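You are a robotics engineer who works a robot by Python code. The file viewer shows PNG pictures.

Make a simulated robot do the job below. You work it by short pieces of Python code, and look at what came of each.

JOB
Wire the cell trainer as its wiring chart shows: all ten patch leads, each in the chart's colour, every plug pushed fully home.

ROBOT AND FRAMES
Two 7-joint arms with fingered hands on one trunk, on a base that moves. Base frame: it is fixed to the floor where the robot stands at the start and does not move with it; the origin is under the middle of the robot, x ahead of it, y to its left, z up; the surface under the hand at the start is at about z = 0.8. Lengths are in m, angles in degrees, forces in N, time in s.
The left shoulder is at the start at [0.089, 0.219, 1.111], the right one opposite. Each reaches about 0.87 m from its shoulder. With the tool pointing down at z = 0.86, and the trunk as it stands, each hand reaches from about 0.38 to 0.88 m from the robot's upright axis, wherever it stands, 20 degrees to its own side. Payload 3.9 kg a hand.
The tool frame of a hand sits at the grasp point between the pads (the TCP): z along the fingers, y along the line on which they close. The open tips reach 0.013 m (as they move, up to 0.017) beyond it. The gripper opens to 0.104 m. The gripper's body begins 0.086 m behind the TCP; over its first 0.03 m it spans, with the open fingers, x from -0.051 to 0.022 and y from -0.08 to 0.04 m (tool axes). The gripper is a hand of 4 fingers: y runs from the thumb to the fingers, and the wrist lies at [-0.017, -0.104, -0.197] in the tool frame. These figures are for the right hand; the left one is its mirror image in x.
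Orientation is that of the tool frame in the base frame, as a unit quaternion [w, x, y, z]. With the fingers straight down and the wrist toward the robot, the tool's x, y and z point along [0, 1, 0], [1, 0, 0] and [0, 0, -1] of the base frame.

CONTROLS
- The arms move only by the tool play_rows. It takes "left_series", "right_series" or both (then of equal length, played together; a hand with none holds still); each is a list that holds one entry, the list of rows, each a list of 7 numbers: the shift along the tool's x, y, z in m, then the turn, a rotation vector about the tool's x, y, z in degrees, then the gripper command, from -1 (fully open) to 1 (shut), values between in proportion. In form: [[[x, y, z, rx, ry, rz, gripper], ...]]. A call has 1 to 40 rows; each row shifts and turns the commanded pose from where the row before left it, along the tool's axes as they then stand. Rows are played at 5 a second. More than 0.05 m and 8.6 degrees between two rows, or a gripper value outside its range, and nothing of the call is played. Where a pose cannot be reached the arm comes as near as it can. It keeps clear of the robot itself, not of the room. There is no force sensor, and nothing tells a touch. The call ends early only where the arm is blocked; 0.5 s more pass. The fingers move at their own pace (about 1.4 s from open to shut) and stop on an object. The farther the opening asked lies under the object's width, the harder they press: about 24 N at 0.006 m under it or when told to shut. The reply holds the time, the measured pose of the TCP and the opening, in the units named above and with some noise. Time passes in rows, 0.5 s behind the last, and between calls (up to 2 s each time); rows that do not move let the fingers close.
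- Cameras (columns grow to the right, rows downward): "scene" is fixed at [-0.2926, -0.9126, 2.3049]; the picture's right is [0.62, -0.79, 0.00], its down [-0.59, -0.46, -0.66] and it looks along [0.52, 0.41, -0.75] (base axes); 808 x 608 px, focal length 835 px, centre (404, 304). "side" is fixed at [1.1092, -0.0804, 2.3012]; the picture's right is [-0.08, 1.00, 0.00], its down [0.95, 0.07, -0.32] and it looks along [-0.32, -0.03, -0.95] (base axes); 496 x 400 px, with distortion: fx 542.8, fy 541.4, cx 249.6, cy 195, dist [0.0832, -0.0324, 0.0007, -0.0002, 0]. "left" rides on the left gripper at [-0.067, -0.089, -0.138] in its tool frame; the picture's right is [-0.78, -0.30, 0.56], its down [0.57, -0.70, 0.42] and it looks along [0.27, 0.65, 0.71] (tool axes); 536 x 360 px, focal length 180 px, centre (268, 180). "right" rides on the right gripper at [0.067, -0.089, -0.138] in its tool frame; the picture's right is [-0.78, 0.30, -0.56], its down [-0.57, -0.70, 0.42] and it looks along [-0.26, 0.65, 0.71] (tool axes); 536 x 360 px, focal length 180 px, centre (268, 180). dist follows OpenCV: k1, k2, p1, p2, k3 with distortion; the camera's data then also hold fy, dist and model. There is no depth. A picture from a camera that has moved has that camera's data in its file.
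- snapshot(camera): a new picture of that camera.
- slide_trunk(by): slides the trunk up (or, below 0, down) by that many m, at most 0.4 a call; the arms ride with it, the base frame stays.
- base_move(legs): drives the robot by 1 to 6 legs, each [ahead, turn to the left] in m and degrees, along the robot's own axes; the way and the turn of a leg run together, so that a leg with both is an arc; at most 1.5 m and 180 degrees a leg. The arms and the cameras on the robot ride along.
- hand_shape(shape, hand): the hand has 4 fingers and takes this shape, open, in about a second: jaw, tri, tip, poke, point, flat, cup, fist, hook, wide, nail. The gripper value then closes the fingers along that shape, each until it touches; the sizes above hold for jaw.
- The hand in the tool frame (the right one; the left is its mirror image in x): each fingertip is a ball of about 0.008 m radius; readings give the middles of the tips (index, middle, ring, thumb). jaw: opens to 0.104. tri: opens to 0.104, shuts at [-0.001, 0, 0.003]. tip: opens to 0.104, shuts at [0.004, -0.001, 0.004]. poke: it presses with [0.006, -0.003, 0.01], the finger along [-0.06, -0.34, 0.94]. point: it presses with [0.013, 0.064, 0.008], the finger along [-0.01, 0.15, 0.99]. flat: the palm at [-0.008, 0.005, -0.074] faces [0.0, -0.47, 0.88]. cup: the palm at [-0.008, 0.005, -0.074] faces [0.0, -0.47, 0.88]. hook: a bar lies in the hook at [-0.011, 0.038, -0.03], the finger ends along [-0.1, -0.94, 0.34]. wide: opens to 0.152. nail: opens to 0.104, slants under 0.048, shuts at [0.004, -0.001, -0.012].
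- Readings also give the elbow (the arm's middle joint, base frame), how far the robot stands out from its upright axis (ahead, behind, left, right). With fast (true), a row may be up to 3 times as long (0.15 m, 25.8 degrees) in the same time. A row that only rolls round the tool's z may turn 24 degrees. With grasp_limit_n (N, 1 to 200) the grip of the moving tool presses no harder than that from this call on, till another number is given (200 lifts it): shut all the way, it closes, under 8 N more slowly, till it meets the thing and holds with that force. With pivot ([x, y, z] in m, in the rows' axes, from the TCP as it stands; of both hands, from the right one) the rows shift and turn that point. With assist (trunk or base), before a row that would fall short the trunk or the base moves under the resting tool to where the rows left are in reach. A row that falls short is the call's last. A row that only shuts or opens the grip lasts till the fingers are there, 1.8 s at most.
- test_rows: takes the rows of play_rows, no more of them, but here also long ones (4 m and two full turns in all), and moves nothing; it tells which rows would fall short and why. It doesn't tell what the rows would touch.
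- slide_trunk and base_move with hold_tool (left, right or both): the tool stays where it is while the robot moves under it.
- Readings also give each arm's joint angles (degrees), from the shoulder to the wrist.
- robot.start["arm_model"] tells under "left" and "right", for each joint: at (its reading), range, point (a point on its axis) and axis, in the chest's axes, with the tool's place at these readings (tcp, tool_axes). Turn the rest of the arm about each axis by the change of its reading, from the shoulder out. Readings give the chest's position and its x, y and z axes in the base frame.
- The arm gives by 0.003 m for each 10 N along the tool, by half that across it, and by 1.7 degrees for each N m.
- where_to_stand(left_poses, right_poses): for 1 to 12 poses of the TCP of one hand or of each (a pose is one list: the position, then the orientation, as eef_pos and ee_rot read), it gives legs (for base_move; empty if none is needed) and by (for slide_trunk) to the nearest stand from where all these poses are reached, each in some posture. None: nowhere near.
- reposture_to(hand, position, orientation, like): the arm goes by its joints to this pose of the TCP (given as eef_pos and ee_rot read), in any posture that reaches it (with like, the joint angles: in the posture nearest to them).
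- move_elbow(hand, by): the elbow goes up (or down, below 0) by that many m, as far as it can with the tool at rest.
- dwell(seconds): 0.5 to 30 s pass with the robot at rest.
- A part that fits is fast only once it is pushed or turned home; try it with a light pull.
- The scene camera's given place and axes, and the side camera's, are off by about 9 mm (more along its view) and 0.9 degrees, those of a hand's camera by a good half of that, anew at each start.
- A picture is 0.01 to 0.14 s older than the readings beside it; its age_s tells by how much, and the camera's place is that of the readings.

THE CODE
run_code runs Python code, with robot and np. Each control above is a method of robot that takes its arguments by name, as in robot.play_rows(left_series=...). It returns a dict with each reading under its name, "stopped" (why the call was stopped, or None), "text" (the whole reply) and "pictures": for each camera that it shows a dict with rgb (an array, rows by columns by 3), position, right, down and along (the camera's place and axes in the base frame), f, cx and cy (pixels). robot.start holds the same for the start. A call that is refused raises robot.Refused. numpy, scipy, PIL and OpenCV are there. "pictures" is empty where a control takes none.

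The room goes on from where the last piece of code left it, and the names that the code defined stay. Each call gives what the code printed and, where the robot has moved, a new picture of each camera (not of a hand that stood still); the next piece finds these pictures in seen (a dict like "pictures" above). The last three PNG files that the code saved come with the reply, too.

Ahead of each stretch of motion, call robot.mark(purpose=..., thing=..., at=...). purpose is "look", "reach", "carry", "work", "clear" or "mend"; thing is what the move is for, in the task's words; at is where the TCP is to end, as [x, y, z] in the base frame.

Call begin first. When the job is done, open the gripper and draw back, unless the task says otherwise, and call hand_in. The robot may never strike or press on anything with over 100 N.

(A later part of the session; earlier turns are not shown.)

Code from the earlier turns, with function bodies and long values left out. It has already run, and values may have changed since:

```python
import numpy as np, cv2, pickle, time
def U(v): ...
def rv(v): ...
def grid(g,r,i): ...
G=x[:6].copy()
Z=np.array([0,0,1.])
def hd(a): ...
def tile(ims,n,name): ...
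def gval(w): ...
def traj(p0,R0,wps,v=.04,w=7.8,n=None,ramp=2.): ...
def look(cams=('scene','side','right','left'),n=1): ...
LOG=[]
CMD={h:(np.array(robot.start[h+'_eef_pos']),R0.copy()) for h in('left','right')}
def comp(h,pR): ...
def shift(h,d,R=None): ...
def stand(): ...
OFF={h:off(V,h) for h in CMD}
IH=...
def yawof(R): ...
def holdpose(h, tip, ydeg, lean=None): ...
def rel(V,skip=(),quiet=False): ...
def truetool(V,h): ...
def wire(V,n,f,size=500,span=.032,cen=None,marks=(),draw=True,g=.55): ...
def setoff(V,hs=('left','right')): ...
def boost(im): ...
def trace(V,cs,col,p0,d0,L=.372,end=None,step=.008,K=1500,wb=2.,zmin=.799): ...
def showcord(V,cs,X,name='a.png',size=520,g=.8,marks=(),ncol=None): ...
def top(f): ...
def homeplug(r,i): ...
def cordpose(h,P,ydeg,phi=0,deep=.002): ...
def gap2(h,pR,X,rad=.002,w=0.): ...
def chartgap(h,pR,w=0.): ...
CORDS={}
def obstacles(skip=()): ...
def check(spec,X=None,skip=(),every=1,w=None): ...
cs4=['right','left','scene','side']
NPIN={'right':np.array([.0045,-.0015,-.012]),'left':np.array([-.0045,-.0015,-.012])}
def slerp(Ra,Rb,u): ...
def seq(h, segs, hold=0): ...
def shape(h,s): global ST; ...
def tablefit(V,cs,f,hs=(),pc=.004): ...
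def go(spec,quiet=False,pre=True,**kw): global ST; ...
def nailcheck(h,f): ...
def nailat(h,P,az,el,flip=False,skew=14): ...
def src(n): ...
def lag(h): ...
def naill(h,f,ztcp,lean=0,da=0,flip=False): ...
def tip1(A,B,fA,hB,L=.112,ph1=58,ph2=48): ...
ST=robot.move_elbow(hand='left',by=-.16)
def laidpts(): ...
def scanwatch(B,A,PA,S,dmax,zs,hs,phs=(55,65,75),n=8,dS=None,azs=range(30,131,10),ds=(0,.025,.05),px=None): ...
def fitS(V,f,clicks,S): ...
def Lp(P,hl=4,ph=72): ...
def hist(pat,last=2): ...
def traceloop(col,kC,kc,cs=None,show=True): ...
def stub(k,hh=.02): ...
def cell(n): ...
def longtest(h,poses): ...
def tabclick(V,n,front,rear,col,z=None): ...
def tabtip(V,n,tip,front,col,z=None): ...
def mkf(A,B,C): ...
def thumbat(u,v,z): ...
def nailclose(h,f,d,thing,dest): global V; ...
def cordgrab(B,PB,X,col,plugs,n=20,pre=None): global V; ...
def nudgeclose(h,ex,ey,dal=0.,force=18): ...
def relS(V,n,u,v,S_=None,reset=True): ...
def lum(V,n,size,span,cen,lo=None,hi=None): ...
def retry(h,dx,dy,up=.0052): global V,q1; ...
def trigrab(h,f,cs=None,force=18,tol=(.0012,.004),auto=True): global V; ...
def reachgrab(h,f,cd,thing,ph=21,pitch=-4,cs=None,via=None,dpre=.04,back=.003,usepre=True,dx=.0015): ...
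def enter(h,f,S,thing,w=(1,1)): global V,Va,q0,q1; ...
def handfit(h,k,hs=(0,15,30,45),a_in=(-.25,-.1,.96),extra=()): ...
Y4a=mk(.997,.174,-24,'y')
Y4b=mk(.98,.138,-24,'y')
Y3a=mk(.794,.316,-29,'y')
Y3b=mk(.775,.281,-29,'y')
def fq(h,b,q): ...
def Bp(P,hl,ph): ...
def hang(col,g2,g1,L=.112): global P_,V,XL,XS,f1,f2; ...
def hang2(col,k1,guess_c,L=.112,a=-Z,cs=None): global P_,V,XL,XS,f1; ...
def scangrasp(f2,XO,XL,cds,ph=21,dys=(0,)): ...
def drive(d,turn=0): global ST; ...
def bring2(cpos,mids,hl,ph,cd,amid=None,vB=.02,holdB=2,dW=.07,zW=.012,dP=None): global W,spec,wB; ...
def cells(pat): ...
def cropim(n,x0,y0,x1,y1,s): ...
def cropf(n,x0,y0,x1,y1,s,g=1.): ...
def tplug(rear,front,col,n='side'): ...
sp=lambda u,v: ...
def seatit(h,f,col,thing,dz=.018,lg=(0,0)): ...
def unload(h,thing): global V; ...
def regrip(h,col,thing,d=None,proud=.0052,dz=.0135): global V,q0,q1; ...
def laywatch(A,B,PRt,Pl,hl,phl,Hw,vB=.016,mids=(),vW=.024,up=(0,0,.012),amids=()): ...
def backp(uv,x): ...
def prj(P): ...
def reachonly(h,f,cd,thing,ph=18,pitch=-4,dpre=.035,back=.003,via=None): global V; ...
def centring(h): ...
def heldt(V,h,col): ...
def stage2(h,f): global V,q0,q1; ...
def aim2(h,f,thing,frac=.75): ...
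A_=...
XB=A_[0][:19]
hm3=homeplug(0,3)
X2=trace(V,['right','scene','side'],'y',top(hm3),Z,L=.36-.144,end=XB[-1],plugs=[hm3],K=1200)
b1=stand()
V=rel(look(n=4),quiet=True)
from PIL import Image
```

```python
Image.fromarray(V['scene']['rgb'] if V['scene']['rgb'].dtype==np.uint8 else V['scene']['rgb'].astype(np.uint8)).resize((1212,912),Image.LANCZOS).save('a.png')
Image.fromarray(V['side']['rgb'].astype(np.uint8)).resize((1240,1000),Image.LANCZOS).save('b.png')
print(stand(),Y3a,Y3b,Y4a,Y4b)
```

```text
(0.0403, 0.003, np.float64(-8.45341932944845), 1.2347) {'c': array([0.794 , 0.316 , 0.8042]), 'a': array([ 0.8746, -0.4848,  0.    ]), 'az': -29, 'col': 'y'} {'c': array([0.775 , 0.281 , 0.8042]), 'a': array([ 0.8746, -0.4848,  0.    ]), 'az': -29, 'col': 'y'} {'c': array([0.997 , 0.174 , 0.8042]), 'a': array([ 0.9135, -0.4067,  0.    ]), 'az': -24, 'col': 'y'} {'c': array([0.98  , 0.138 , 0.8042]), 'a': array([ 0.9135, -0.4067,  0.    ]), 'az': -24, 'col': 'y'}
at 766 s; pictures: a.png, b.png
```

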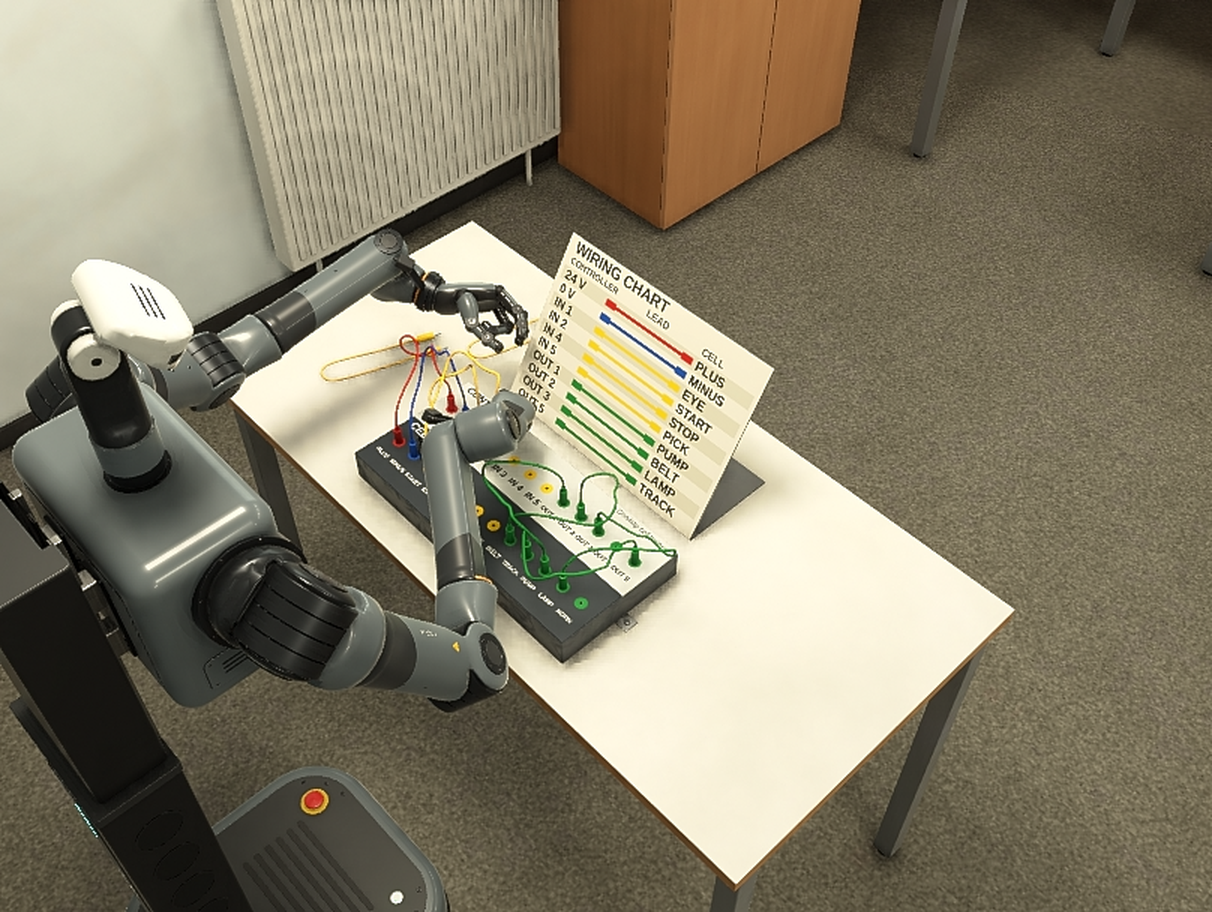

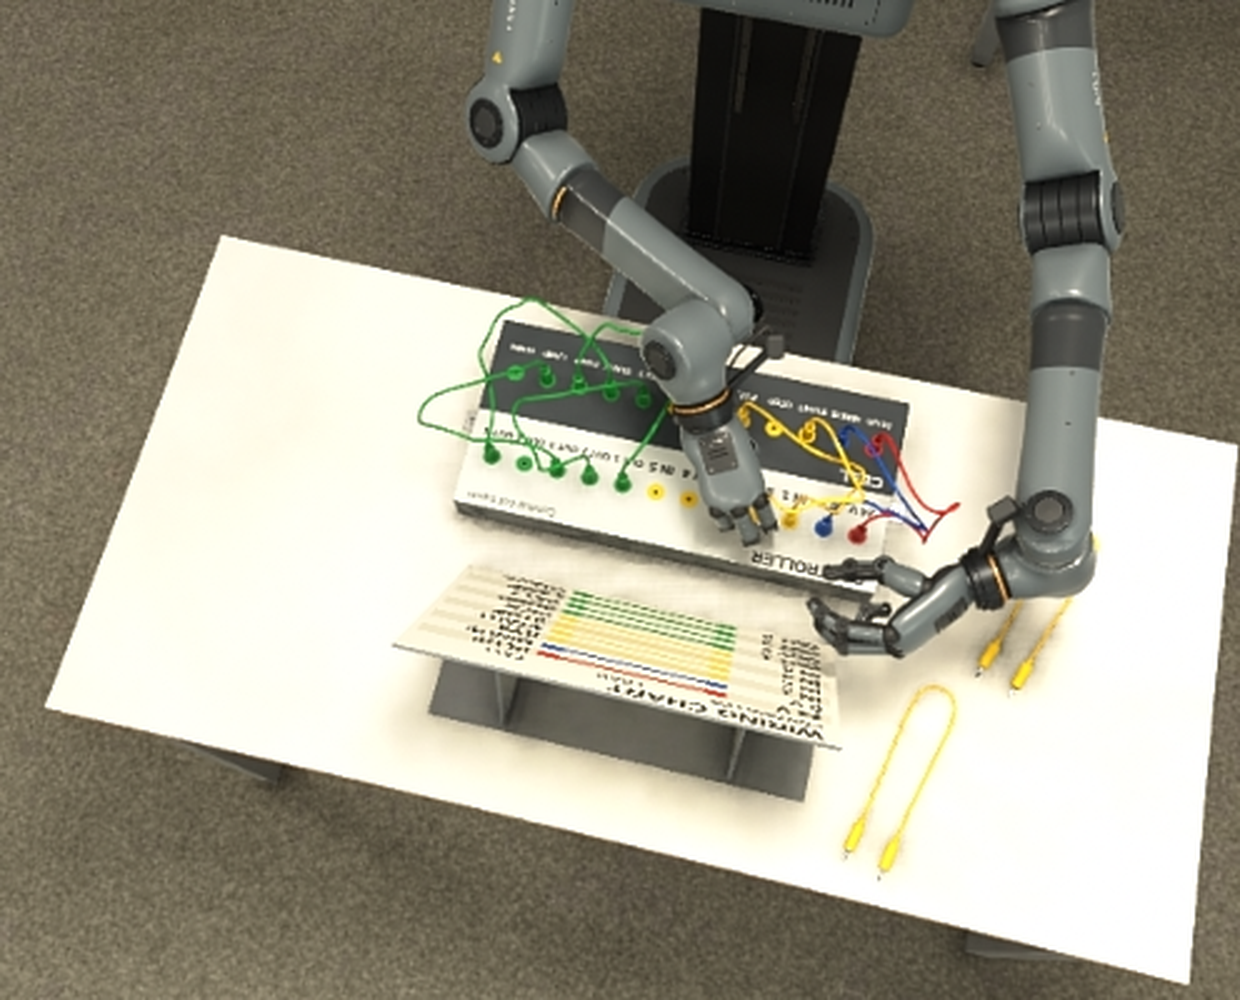

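```python
seenw=set()
for L in LOG:
    for hh in('left','right'):
        if L.get(hh+'_shape')=='nail':
            w=round(L[hh+'_width'],3)
            if (hh,w) not in seenw: seenw.add((hh,w)); print(hh,w,np.round(np.array(L[hh+'_fingertips'])*1e3,1).tolist())
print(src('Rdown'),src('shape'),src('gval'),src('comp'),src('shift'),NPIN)
b0=stand()
for nm,f_ in(('Y3a',Y3a),('Y4a',Y4a)):
  for d in((0,.04,.08) if nm=='Y3a' else (.16,.19,.22)):
    fw=hd(b0[2])*d; b1=(b0[0]+fw[0],b0[1]+fw[1],b0[2],b0[3])
    for ln in(0,10,20):
        print(nm,d,ln,[(da,round(yawof(naill('left',f_,.797,ln,da)[1])),fq('left',b1,naill('left',f_,.797,ln,da))) for da in(0,-12,-25)],'flip',[(da,round(yawof(naill('left',f_,.797,-ln,da,True)[1])),fq('left',b1,naill('left',f_,.797,-ln,da,True))) for da in(0,20)])
```

```text
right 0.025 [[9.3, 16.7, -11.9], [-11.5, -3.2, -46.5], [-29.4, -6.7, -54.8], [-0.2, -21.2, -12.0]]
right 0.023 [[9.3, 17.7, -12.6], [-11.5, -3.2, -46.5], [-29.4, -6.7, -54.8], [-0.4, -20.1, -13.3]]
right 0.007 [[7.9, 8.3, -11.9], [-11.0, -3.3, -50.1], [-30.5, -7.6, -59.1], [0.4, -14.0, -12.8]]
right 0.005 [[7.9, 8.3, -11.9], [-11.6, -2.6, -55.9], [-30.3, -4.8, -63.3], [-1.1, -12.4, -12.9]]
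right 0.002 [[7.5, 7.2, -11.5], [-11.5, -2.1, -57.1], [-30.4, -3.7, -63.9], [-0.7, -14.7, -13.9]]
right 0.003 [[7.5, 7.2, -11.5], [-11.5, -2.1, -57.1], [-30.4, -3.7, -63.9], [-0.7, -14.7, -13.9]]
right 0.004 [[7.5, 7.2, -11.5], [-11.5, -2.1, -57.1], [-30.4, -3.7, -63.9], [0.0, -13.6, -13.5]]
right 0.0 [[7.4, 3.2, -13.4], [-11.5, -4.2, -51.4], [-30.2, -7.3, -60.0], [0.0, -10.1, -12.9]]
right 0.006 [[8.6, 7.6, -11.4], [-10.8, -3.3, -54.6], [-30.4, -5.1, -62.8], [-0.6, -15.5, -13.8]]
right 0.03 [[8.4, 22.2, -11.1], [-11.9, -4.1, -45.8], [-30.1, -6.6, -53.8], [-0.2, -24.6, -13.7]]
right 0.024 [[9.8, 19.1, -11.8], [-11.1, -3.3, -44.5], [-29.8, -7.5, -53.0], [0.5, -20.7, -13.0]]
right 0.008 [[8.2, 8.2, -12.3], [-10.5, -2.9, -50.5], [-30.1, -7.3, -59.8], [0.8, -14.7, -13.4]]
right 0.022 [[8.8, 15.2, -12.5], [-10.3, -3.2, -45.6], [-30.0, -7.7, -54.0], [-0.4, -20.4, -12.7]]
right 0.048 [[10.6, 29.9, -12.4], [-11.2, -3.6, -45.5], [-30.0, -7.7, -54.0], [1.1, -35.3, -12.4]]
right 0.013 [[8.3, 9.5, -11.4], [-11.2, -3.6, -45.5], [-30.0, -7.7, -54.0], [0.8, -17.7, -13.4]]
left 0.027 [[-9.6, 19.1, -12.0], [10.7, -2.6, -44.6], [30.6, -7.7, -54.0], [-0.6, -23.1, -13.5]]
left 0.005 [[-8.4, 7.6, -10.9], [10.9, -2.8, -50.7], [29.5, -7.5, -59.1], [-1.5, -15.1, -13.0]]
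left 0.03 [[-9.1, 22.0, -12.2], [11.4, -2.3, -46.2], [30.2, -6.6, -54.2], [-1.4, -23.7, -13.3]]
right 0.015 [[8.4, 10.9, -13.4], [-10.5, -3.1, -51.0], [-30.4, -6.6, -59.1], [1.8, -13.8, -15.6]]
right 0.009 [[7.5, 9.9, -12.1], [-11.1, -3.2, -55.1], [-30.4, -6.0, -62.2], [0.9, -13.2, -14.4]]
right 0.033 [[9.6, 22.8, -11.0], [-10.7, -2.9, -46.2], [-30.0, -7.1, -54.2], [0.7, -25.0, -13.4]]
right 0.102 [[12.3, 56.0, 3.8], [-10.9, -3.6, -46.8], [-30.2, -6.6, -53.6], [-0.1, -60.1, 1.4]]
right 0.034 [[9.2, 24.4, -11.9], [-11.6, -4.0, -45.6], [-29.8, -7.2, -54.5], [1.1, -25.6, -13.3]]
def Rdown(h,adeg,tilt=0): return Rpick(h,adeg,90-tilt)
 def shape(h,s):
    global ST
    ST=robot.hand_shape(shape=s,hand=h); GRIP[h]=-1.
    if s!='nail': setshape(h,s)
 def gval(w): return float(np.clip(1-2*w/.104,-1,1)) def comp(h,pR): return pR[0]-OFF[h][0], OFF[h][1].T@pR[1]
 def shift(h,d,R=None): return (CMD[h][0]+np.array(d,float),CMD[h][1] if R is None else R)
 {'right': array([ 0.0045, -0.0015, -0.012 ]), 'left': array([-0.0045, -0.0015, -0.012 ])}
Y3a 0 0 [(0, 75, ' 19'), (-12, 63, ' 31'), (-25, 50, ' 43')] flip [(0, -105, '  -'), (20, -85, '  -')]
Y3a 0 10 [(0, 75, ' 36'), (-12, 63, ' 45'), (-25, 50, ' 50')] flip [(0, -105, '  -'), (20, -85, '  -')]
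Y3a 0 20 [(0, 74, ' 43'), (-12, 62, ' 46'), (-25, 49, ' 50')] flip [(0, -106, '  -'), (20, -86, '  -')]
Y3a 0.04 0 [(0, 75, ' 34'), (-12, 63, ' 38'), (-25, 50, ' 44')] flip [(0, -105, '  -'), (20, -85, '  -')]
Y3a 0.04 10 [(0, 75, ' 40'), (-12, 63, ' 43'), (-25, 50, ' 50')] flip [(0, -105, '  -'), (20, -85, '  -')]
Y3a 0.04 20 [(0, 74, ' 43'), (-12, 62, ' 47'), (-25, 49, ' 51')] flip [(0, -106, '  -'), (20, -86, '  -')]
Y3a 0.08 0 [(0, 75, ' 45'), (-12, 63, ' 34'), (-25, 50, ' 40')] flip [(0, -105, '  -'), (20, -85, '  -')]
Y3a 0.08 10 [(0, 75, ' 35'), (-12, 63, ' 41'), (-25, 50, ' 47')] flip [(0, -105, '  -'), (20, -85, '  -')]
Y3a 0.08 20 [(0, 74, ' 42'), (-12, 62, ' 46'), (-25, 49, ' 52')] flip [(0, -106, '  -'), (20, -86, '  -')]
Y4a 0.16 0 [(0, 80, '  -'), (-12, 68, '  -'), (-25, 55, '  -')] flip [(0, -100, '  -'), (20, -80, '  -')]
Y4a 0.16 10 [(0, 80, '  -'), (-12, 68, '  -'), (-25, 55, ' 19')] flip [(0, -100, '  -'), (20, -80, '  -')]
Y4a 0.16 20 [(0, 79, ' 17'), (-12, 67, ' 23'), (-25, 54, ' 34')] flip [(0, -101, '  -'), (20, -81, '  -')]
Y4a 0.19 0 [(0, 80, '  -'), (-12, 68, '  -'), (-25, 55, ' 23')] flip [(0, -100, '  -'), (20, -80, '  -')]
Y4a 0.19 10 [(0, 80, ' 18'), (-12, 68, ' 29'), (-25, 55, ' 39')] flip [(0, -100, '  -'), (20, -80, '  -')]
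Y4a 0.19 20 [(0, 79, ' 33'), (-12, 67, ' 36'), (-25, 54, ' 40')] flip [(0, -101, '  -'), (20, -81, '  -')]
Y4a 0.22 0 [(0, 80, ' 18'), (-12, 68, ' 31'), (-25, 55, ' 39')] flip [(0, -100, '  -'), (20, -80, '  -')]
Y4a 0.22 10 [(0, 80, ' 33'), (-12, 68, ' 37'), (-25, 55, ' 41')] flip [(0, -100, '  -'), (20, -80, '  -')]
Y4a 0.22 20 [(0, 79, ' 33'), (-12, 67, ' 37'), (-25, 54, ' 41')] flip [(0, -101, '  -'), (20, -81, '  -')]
at 766 s; pictures: none, as the robot has not moved
```

```python
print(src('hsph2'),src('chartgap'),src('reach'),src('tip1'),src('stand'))
print({k:v for k,v in ST.items() if 'out' in k or 'elbow' in k})
for nm,f_,ds in(('Y3a',Y3a,(0,.06)),('Y4a',Y4a,(.14,.18,.22))):
  for d in ds:
   for zc in(1.235,1.12):
    fw=hd(b0[2])*d; b1=(b0[0]+fw[0],b0[1]+fw[1],b0[2],zc)
    for ln in(10,25,35):
        s='%s d %.2f z %.2f ln %d'%(nm,d,zc,ln)
        for fl,das in((False,(0,-15)),(True,(0,15))):
            for da in das:
                q=naill('left',f_,.797,ln,da,fl); s+=' | %s%d m%s laid %.0f chart %.0f'%('F' if fl else 'N',da,fq('left',b1,q),gap2('left',q,laidpts(),.003,.03)[0],chartgap('left',q,.03))
        print(s)
```

```text
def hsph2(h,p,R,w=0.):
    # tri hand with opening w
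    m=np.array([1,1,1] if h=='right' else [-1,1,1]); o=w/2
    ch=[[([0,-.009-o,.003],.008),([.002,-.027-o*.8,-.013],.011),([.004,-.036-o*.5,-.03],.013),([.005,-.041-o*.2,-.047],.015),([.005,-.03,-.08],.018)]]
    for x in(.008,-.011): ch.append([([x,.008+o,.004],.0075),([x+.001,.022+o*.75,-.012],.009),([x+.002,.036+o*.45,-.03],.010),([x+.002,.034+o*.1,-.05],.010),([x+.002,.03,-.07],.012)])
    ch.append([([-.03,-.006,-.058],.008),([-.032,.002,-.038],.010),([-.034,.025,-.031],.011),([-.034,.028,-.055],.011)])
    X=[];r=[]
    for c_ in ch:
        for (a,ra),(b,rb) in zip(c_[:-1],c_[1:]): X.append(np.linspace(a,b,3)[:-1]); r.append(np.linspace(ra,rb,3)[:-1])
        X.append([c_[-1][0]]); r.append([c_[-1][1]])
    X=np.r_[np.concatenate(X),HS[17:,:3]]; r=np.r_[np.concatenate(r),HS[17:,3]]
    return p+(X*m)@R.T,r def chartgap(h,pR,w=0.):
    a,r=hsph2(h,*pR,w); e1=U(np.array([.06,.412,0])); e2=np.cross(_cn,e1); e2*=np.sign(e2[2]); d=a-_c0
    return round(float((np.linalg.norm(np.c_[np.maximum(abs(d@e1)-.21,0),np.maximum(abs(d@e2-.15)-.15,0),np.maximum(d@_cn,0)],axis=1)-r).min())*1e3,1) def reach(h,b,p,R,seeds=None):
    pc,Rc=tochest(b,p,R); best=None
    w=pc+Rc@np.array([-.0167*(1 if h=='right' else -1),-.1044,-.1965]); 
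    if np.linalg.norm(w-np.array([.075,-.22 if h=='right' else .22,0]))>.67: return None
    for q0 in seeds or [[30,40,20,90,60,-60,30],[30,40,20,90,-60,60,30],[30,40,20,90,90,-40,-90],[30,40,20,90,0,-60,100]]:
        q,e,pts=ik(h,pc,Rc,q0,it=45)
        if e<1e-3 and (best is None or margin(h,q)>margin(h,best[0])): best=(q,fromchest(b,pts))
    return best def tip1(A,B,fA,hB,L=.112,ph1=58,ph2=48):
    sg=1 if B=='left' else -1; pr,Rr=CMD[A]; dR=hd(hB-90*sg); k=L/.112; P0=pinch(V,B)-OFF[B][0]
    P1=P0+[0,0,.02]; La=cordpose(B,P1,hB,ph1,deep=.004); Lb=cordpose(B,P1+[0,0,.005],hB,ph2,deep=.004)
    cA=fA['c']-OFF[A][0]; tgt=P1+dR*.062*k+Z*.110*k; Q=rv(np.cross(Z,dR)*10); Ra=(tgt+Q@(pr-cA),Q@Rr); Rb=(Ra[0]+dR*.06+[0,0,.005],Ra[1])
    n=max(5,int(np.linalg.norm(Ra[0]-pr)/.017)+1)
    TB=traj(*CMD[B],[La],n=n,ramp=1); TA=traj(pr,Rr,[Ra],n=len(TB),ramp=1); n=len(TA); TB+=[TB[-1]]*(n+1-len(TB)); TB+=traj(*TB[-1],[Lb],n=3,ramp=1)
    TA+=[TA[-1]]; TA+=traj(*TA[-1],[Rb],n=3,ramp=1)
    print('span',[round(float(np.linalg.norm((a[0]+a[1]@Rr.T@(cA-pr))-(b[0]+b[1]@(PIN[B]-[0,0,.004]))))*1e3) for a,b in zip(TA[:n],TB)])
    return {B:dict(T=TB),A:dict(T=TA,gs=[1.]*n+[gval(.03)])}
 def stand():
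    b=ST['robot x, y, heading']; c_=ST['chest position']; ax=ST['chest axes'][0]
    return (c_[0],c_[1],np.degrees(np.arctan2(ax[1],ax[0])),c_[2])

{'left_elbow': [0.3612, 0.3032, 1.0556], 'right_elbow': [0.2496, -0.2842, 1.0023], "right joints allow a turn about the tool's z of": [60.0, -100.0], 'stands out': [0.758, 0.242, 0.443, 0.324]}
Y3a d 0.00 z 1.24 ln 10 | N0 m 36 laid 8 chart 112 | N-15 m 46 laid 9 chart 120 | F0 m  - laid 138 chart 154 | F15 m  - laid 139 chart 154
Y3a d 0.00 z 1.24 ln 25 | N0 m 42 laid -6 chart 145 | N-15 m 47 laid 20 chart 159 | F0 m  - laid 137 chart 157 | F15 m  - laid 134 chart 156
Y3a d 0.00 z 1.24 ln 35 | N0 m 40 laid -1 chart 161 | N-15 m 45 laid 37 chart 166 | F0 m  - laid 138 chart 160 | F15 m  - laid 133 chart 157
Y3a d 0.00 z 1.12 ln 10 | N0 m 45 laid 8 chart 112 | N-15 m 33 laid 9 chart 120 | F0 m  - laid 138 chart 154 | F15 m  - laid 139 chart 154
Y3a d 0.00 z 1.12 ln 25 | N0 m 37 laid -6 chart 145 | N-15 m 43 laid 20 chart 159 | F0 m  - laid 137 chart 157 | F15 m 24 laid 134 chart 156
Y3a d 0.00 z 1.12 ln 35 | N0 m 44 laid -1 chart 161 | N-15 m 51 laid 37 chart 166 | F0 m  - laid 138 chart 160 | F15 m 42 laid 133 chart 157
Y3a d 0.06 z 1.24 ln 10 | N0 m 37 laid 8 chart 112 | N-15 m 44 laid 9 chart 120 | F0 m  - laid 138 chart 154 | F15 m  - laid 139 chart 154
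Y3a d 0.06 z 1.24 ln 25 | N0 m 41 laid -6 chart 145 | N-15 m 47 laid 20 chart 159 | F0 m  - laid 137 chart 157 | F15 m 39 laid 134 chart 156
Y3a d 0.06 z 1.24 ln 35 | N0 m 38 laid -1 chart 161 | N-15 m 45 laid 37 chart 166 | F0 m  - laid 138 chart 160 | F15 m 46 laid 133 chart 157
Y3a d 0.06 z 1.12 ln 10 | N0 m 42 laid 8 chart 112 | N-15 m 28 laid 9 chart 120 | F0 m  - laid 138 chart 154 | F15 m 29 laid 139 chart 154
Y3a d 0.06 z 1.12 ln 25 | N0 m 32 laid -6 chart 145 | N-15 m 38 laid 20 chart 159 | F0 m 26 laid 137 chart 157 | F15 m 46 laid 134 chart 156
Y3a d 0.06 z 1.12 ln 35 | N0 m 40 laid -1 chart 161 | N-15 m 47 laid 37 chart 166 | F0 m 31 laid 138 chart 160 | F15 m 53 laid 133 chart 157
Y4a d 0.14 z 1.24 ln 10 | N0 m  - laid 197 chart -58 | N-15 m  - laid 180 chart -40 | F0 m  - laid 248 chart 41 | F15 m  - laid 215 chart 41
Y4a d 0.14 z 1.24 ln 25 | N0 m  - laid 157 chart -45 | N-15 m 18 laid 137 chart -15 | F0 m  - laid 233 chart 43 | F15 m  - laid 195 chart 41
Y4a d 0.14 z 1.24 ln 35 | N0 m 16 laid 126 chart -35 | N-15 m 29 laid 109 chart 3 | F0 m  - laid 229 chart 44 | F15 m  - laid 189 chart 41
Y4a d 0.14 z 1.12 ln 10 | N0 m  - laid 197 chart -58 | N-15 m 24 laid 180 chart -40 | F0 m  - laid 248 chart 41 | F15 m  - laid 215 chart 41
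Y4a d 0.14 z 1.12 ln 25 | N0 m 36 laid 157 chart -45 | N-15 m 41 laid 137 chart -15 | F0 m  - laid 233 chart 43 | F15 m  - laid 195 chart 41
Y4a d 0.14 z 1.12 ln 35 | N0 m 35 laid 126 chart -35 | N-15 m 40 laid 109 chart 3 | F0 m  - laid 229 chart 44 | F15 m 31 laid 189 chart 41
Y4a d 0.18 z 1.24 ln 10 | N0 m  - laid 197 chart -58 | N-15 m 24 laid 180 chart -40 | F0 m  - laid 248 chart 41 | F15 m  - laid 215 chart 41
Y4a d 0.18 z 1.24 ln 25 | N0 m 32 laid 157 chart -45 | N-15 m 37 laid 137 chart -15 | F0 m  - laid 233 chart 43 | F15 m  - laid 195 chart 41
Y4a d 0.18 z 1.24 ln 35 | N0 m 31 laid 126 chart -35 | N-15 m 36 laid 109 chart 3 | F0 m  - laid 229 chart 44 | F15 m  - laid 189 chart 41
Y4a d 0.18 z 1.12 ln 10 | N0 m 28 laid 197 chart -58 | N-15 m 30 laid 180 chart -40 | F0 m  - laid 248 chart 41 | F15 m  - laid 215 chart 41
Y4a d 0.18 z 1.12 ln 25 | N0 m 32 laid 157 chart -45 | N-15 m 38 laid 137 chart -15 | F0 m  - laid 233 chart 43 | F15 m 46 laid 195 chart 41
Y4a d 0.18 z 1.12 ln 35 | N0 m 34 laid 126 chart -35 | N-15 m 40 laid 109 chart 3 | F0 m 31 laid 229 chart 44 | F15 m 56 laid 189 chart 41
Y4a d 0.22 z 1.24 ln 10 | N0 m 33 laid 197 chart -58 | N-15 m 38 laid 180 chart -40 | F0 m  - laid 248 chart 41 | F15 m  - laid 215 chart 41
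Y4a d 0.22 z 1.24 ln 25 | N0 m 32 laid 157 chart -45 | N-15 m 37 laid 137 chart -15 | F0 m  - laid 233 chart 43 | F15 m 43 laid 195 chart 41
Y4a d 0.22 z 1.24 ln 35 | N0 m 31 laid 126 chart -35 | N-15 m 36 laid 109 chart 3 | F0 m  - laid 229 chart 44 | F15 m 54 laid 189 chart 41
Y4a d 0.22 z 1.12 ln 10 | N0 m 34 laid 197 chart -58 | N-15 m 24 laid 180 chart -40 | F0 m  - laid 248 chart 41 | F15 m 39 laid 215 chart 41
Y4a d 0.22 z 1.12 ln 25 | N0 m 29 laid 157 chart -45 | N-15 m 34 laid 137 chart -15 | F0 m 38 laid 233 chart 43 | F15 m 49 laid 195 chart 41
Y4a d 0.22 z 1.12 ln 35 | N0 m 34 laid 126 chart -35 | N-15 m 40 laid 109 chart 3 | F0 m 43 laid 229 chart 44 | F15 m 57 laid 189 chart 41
at 766 s; pictures: none, as the robot has not moved
```

```python
HA,HB,h='left','right','left'
print({k:(v.min(0).round(2).tolist(),v.max(0).round(2).tolist()) for k,v in CORDS.items()})
print(CORDS['0-0'][::4].round(3).tolist()); print(CORDS['1-1'][::4].round(3).tolist())
for ln,da in((10,-5),(10,-12),(16,-12),(22,-12)):
    q=naill('left',Y3a,.797,ln,da); print(ln,da,fq('left',b0,q),gap2('left',q,laidpts(),.003,.03),gap2('left',q,laidpts(),.003,.104))
for P,az,el in(([.78,.32,.90],-48,22),([.75,.33,1.05],-62,55),([.69,.33,1.24],-80,85),([.62,.31,1.275],-90,92),([.66,.31,1.275],-90,92),([.58,.30,1.275],-90,92)): print(P,fq('left',b0,nailat('left',P,az,el)))
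for P in([.66,.31,1.14],[.62,.31,1.14],[.58,.30,1.14]): print(P,[fq('right',b0,cordpose('right',np.array(P),hh,86,deep=.004)) for hh in(20,10,0)],[fq('right',b0,cordpose('right',np.array(P)+[0,0,.025],hh,48,deep=.004)) for hh in(20,10,0)],np.linalg.norm((laidpts()-P)[:,:2],axis=1).min().round(3))
```

```text
{'11-8': ([0.42, -0.3, 0.89], [0.6, -0.16, 0.92]), '9-10': ([0.5, -0.35, 0.89], [0.61, -0.21, 0.98]), '0-0': ([0.56, 0.13, 0.88], [0.68, 0.21, 0.97]), '1-1': ([0.55, 0.09, 0.89], [0.68, 0.19, 0.98]), '2-4': ([0.53, -0.01, 0.88], [0.66, 0.12, 0.97]), '8-7': ([0.52, -0.25, 0.89], [0.64, -0.12, 0.98]), '7-9': ([0.48, -0.2, 0.89], [0.62, -0.08, 0.99]), '3-2': ([0.55, 0.01, 0.89], [0.67, 0.1, 0.99])}
[[0.558, 0.142, 0.888], [0.565, 0.144, 0.919], [0.591, 0.154, 0.932], [0.621, 0.164, 0.939], [0.648, 0.178, 0.947], [0.663, 0.197, 0.966], [0.649, 0.213, 0.953], [0.662, 0.199, 0.93], [0.682, 0.178, 0.932], [0.663, 0.158, 0.943], [0.659, 0.138, 0.921], [0.664, 0.128, 0.892]]
[[0.552, 0.105, 0.888], [0.562, 0.113, 0.917], [0.585, 0.126, 0.932], [0.61, 0.145, 0.925], [0.635, 0.163, 0.918], [0.659, 0.183, 0.915], [0.674, 0.183, 0.939], [0.67, 0.158, 0.956], [0.666, 0.132, 0.972], [0.657, 0.108, 0.966], [0.653, 0.096, 0.937], [0.65, 0.087, 0.907]]
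10 -5  40 (7.0, (45, 117)) (7.0, (45, 117))
10 -12  45 (8.2, (45, 118)) (8.2, (45, 118))
16 -12  46 (7.6, (45, 118)) (7.6, (45, 118))
22 -12  46 (11.6, (45, 118)) (11.6, (45, 118))
[0.78, 0.32, 0.9]  44
[0.75, 0.33, 1.05]  46
[0.69, 0.33, 1.24]  38
[0.62, 0.31, 1.275]  36
[0.66, 0.31, 1.275]  38
[0.58, 0.3, 1.275]  30
[0.66, 0.31, 1.14] [' 13', ' 16', ' 14'] [' 13', ' 13', ' 11'] 0.097
[0.62, 0.31, 1.14] [' 20', ' 15', ' 15'] [' 16', ' 15', ' 13'] 0.101
[0.58, 0.3, 1.14] [' 18', ' 20', ' 12'] [' 18', ' 16', ' 14'] 0.111
at 766 s; pictures: none, as the robot has not moved
```

```python
LN,DA=14,-10
PN=naill('left',Y3a,.797,LN,DA); R0=PN[1]; TT=np.array([.0001,-.060,.0014]); TI=np.array([-.012,.056,.0038])
print('tips rel',(R0@TT).round(4),(R0@TI).round(4),yawof(R0))
gapP=np.r_[((Y3a['c']+Y3b['c'])/2)[:2],.8088]
Wn=(gapP-R0@TT+[0,0,.045],R0); print(Wn[0])
pr,Rr=CMD['right']; pl_,Rl=CMD['left']; Wr_=cordpose('right',np.array([.56,.04,1.13]),10,78)
spec={'right':dict(T=seq('right',[dict(wps=[(pr+[0,-.006,.03],Rr,.012),(pr+[-.002,-.022,.09],Rr),(pr+[-.03,-.025,.17],slerp(Rr,Wr_[1],.4)),Wr_],v=.03,w=7,ramp=2)])),
      'left':dict(T=seq('left',[dict(wps=[(pl_+[.006,.06,.015],slerp(Rl,R0,.05)),(np.array([.785,.25,.965]),slerp(Rl,R0,.5)),(np.array([.80,.335,.905]),slerp(Rl,R0,.92)),Wn],v=.035,w=7.5,ramp=3)]))}
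check(spec,every=1,skip=[(0,3)])
```

```text
tips rel [-0.0255 -0.0543  0.0021] [ 0.0353  0.0451 -0.0041] 64.59980701462216
[0.81   0.3528 0.8517]
 0 hh   85 | r [0.641 0.012 0.877] floor 9.7 chart 113 plugs 13.7 laid (-1.8, (17, 364)) | l [0.752 0.088 0.963] floor 87.5 chart 52 plugs 87.9 laid (39.8, (4, 174))
 1 hh  101 | r [0.641 0.011 0.883] floor 16.5 chart 116 plugs 14.9 laid (-1.3, (17, 363)) | l [0.754 0.107 0.969] floor 93.9 chart 59 plugs 92.6 laid (42.6, (3, 174))
 2 hh  124 | r [0.641 0.008 0.899] floor 31.6 chart 123 plugs 21.2 laid (0.7, (16, 362)) | l [0.757 0.136 0.976] floor 106.3 chart 76 plugs 103.5 laid (47.2, (3, 168))
 3 hh  148 | r [0.641 0.002 0.921] floor 53.8 chart 134 plugs 38.9 laid (3.5, (9, 367)) | l [0.761 0.161 0.976] floor 110.2 chart 91 plugs 112.1 laid (49.9, (2, 168))
 4 hh  177 | r [ 0.64  -0.008  0.955] floor 87.9 chart 150 plugs 71.5 laid (5.8, (9, 363)) | l [0.766 0.183 0.975] floor 116.0 chart 103 plugs 121.8 laid (57.5, (2, 168))
 5 hh  205 | r [ 0.637 -0.011  0.982] floor 115.6 chart 165 plugs 97.1 laid (18.8, (9, 362)) | l [0.772 0.202 0.973] floor 124.8 chart 114 plugs 132.2 laid (64.9, (3, 116))
 6 hh  230 | r [ 0.629 -0.012  1.007] floor 140.3 chart 180 plugs 120.4 laid (41.1, (9, 361)) | l [0.777 0.22  0.97 ] floor 131.8 chart 127 plugs 142.8 laid (72.7, (3, 117))
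 7 hh  252 | r [ 0.619 -0.012  1.029] floor 161.4 chart 196 plugs 139.1 laid (61.5, (18, 361)) | l [0.782 0.237 0.967] floor 138.5 chart 141 plugs 153.4 laid (80.9, (3, 117))
 8 hh  271 | r [ 0.609 -0.013  1.049] floor 180.5 chart 211 plugs 154.9 laid (79.6, (18, 361)) | l [0.786 0.254 0.964] floor 144.5 chart 157 plugs 163.4 laid (89.6, (4, 117))
 9 hh  267 | r [ 0.6   -0.009  1.068] floor 198.5 chart 225 plugs 171.0 laid (96.6, (18, 361)) | l [0.789 0.272 0.958] floor 139.1 chart 172 plugs 172.1 laid (98.0, (4, 117))
10 hh  263 | r [ 0.591 -0.002  1.086] floor 212.8 chart 240 plugs 187.3 laid (112.0, (29, 307)) | l [0.791 0.29  0.949] floor 130.7 chart 183 plugs 179.8 laid (106.7, (4, 117))
11 hh  250 | r [0.581 0.009 1.103] floor 223.4 chart 254 plugs 200.2 laid (118.6, (29, 306)) | l [0.794 0.307 0.937] floor 119.5 chart 192 plugs 187.1 laid (116.2, (5, 117))
12 hh  232 | r [0.571 0.023 1.118] floor 232.7 chart 268 plugs 204.8 laid (117.8, (43, 302)) | l [0.797 0.322 0.921] floor 105.5 chart 198 plugs 194.6 laid (118.3, (44, 118))
13 hh  221 | r [0.563 0.034 1.128] floor 238.8 chart 278 plugs 208.3 laid (114.6, (43, 302)) | l [0.8   0.336 0.904] floor 89.0 chart 193 plugs 200.4 laid (101.9, (45, 118))
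14 hh  225 | r [0.56  0.038 1.131] floor 240.7 chart 281 plugs 205.9 laid (113.1, (45, 299)) | l [0.805 0.346 0.878] floor 64.1 chart 179 plugs 191.7 laid (83.7, (45, 118))
15 hh  231 | r [0.56  0.038 1.131] floor 240.7 chart 281 plugs 205.9 laid (113.1, (45, 299)) | l [0.809 0.351 0.858] floor 45.0 chart 169 plugs 177.4 laid (71.5, (45, 118))
16 hh  234 | r [0.56  0.038 1.131] floor 240.7 chart 281 plugs 205.9 laid (113.1, (45, 299)) | l [0.81  0.353 0.852] floor 38.6 chart 166 plugs 172.8 laid (67.9, (45, 118))
17 rows: every row is in reach
at 766 s; pictures: scene, side
```

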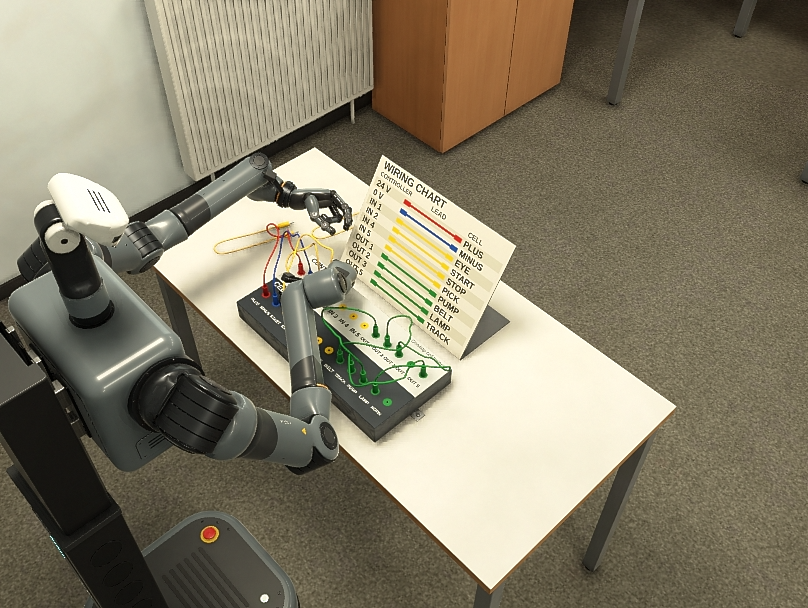

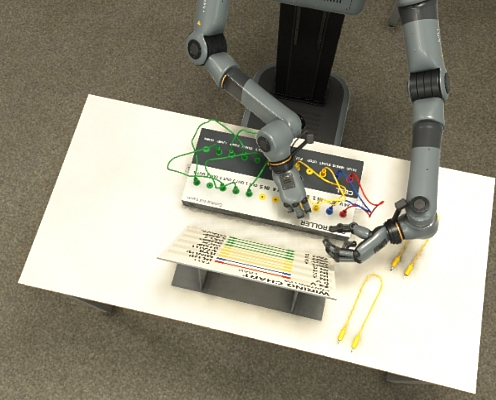

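```python
R1=rv(Y3a['a']*4.)@R0; print((R1@TT).round(4),(R1@TI).round(4))
Wn=(gapP-R1@TT+[0,0,.04],R1)
spec['left']=dict(T=seq('left',[dict(wps=[(pl_+[.006,.06,.015],slerp(Rl,R1,.05)),(np.array([.785,.25,.965]),slerp(Rl,R1,.5)),(np.array([.80,.335,.905]),slerp(Rl,R1,.92)),Wn],v=.035,w=7.5,ramp=3)]))
robot.mark(purpose='reach',thing='yellow patch lead (IN 5 to PICK), first plug',at=[float(x) for x in PN[0]])
go(spec); shape('left','nail')
V=rel(look(n=4),quiet=True); setoff(V)
fA=tablefit(V,['left'],Y3a,hs=['left']); fN=tablefit(V,['left'],Y3b,hs=['left']); print(fA['c'],fA['az'],fA['rms'],fN['c'],fN['az'],fN['rms'])
p,R=truetool(V,'left'); t=np.array(ST['left_fingertips']); print('tips world',(p+t@R.T).round(4),(t*1e3).round(1).tolist(),OFF['left'][0])
tile([boost(wire(V,n,ff,500,.05,cen=gapP+[0,0,.01],g=.9,draw=True)) for n,ff in(('left',fA),('left',fN),('scene',fA))],3,'a.png')
```

```text
[-0.0255 -0.0543 -0.0021] [ 0.0354  0.0452 -0.0002]
17 rows, clock 769.9
  right [0.5596 0.0408 1.1317] err [-0.6  2.5  0.3] w 0.0267 q [21, 12, -25, 120, 56, -54, 60]
  left [0.8108 0.3504 0.8501] err [ 0.8 -2.4 -0.8] w 0.0227 q [39, 39, -34, 56, 14, -67, 100]
left no sockets
right no sockets
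[0.7912 0.3159 0.8049] -34.62276809848585 0.10526628614296629 [0.7705 0.2804 0.805 ] -28.204198946876993 0.06230773568081037
tips world [[0.8473 0.3963 0.8503]
 [0.7915 0.3563 0.8895]
 [0.7698 0.3622 0.8954]
 [0.7863 0.2977 0.849 ]] [[-12.1, 56.8, 3.8], [10.4, -3.2, -42.6], [30.4, -7.2, -53.6], [-0.1, -58.5, 1.4]] [ 0.0012 -0.0022 -0.0002]
at 772 s; pictures: scene, right, left, side, a.png
```

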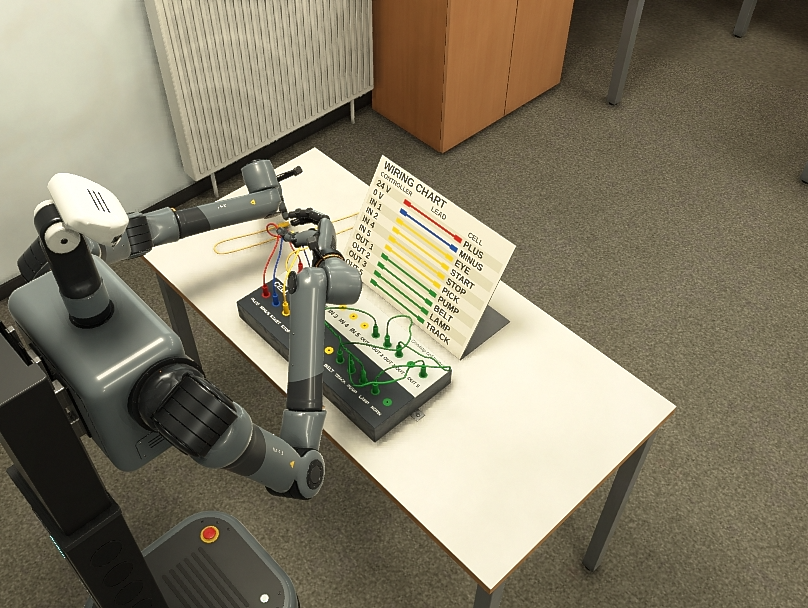

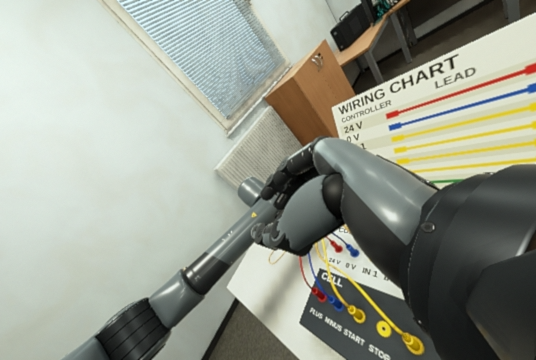

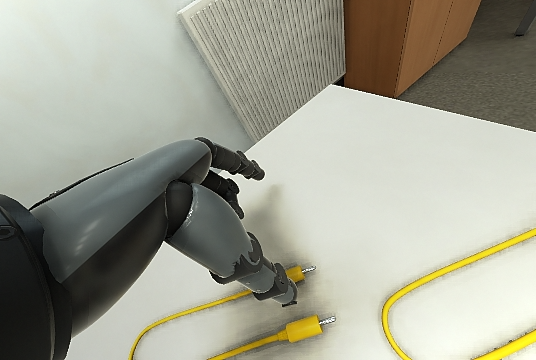

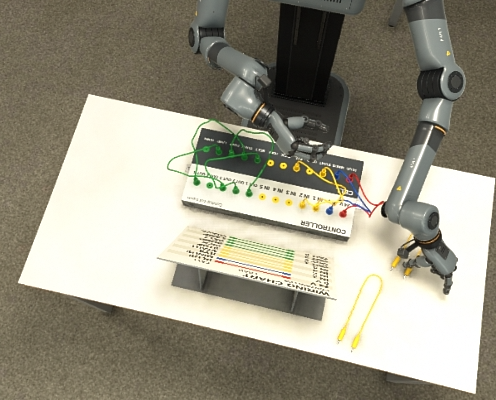

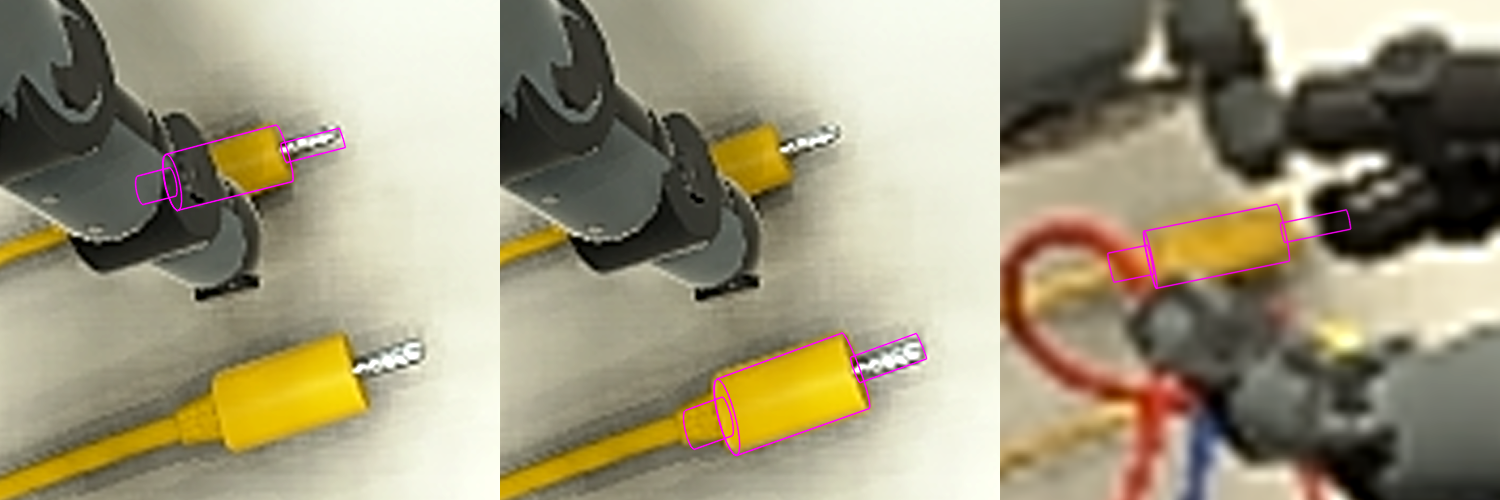

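```python
fA=dict(Y3a,c=np.array([.7915,.3158,.8042]),az=-30,a=hd(-30)); aw=hd(-119)
p,Rc=CMD['left']; pd=p+[-.0058,.0006,.8095-.8490]; PN=naill('left',fA,.797,LN,DA); Pa=comp('left',(PN[0]+[0,0,.022],PN[1]))
T=traj(p,Rc,[(pd+[0,0,.012],Rc),(pd,Rc,.007)],.014,ramp=1); T+=traj(*T[-1],[(pd+aw*.026,Rc)],.007,ramp=1); n=len(T); T+=traj(*T[-1],[((T[-1][0]+Pa[0])/2+[0,0,.003],slerp(Rc,Pa[1],.5)),Pa],n=5,ramp=1)
print(len(T),n,T[n-1][0],Pa[0],min(gap2('left',q,laidpts(),.003,.03)[0] for q in T))
go({'left':dict(T=T,gs=[-1.]*(n+1)+[gval(.022)])})
V=rel(look(n=4),quiet=True); setoff(V)
fA=tablefit(V,['left'],fA,hs=['left']); fN=tablefit(V,['left'],dict(fN,c=fN['c']+aw*.019,a=hd(-35)),hs=['left']); print(fA['c'],fA['az'],fA['rms'],fN['c'],fN['az'],fN['rms'])
p,R=truetool(V,'left'); t=np.array(ST['left_fingertips']); print('tips world',(p+t@R.T).round(4)[[0,3]],(t*1e3).round(1).tolist(),OFF['left'][0])
tile([boost(wire(V,n_,ff,500,.05,cen=fA['c']+[0,0,.01],g=.9,draw=True)) for n_,ff in(('left',fA),('left',fN),('scene',fA))],3,'a.png')
```

```text
13 8 [0.7916 0.3306 0.8114] [0.7889 0.3196 0.8183] 6.0
13 rows, clock 777.0
  left [0.7906 0.318  0.8198] err [ 1.7 -1.6  1.5] w 0.0307 q [35, 38, -34, 60, 15, -68, 102]
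left no sockets
right no sockets
[0.7906 0.3156 0.8068] -31.270656510684972 0.11195535036749464 [0.7605 0.2641 0.8114] -37.81808456480342 0.13091421510749152
tips world [[0.8039 0.3357 0.8325]
 [0.7774 0.3002 0.8324]] [[-8.5, 20.0, -12.6], [11.0, -4.3, -45.5], [30.4, -7.2, -53.6], [0.0, -23.5, -12.0]] [ 0.0011 -0.0002  0.0011]
at 777 s; pictures: scene, left, side, a.png
```

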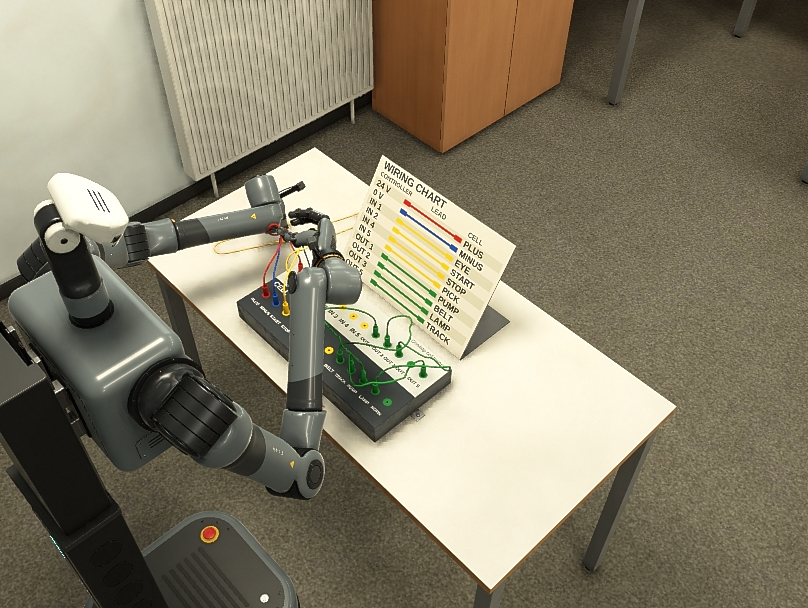

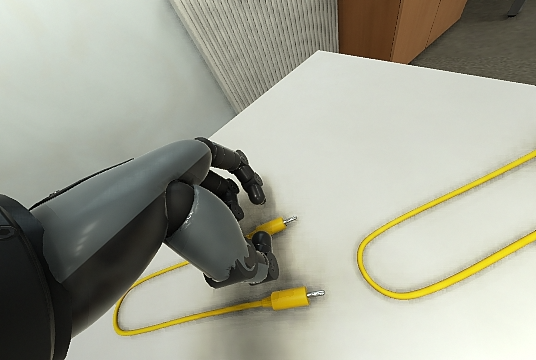

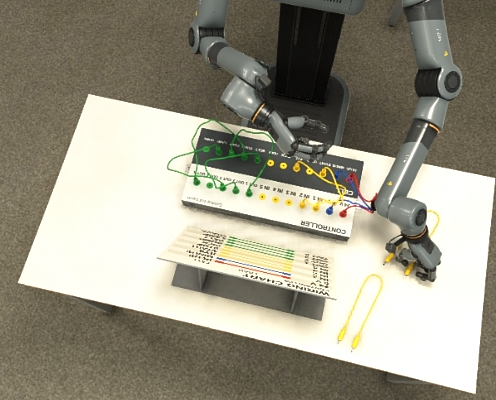

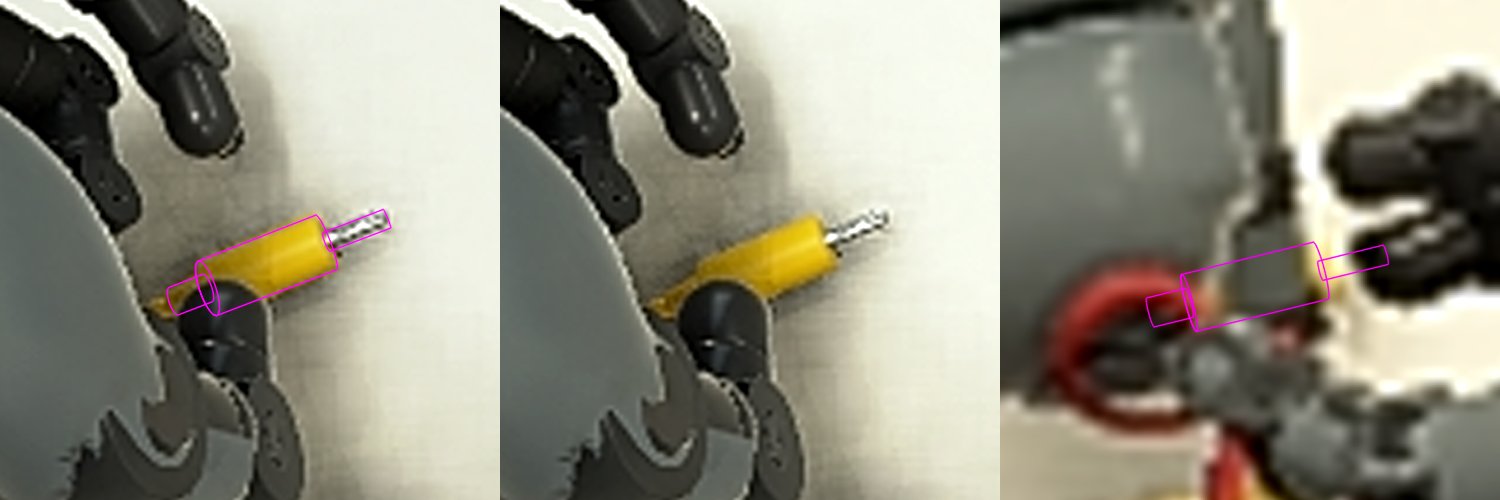

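```python
go({'left':dict(wps=[shift('left',[0,-.0005,-.0228])],v=.008,ramp=1)},quiet=True)
fA,d=nailcheck('left',fA); print('lag',lag('left').round(1),fA['az'],fA['c'])
V=rel(look(n=2),quiet=True); p,R=truetool(V,'left'); t=np.array(ST['left_fingertips']); print('tips world',(p+t@R.T).round(4)[[0,3]],(t[[0,3]]*1e3).round(1))
tile([boost(wire(V,n_,fA,500,.04,cen=fA['c']+[0,0,.005],g=.9,draw=dd)) for n_,dd in(('left',False),('left',True))],2,'a.png')
```

```text
left no sockets
plug - tips: along, across, z [-0.7 -3.  -0.7] tcp z 0.7953
lag [ 1.6 -1.6  2.5] -30.31640314545581 [0.7915 0.3144 0.8081]
left no sockets
right no sockets
tips world [[0.8054 0.3319 0.8085]
 [0.7816 0.3012 0.809 ]] [[ -9.5  18.1 -12.4]
 [ -1.4 -19.9 -12.6]]
at 778 s; pictures: scene, left, side, a.png
```

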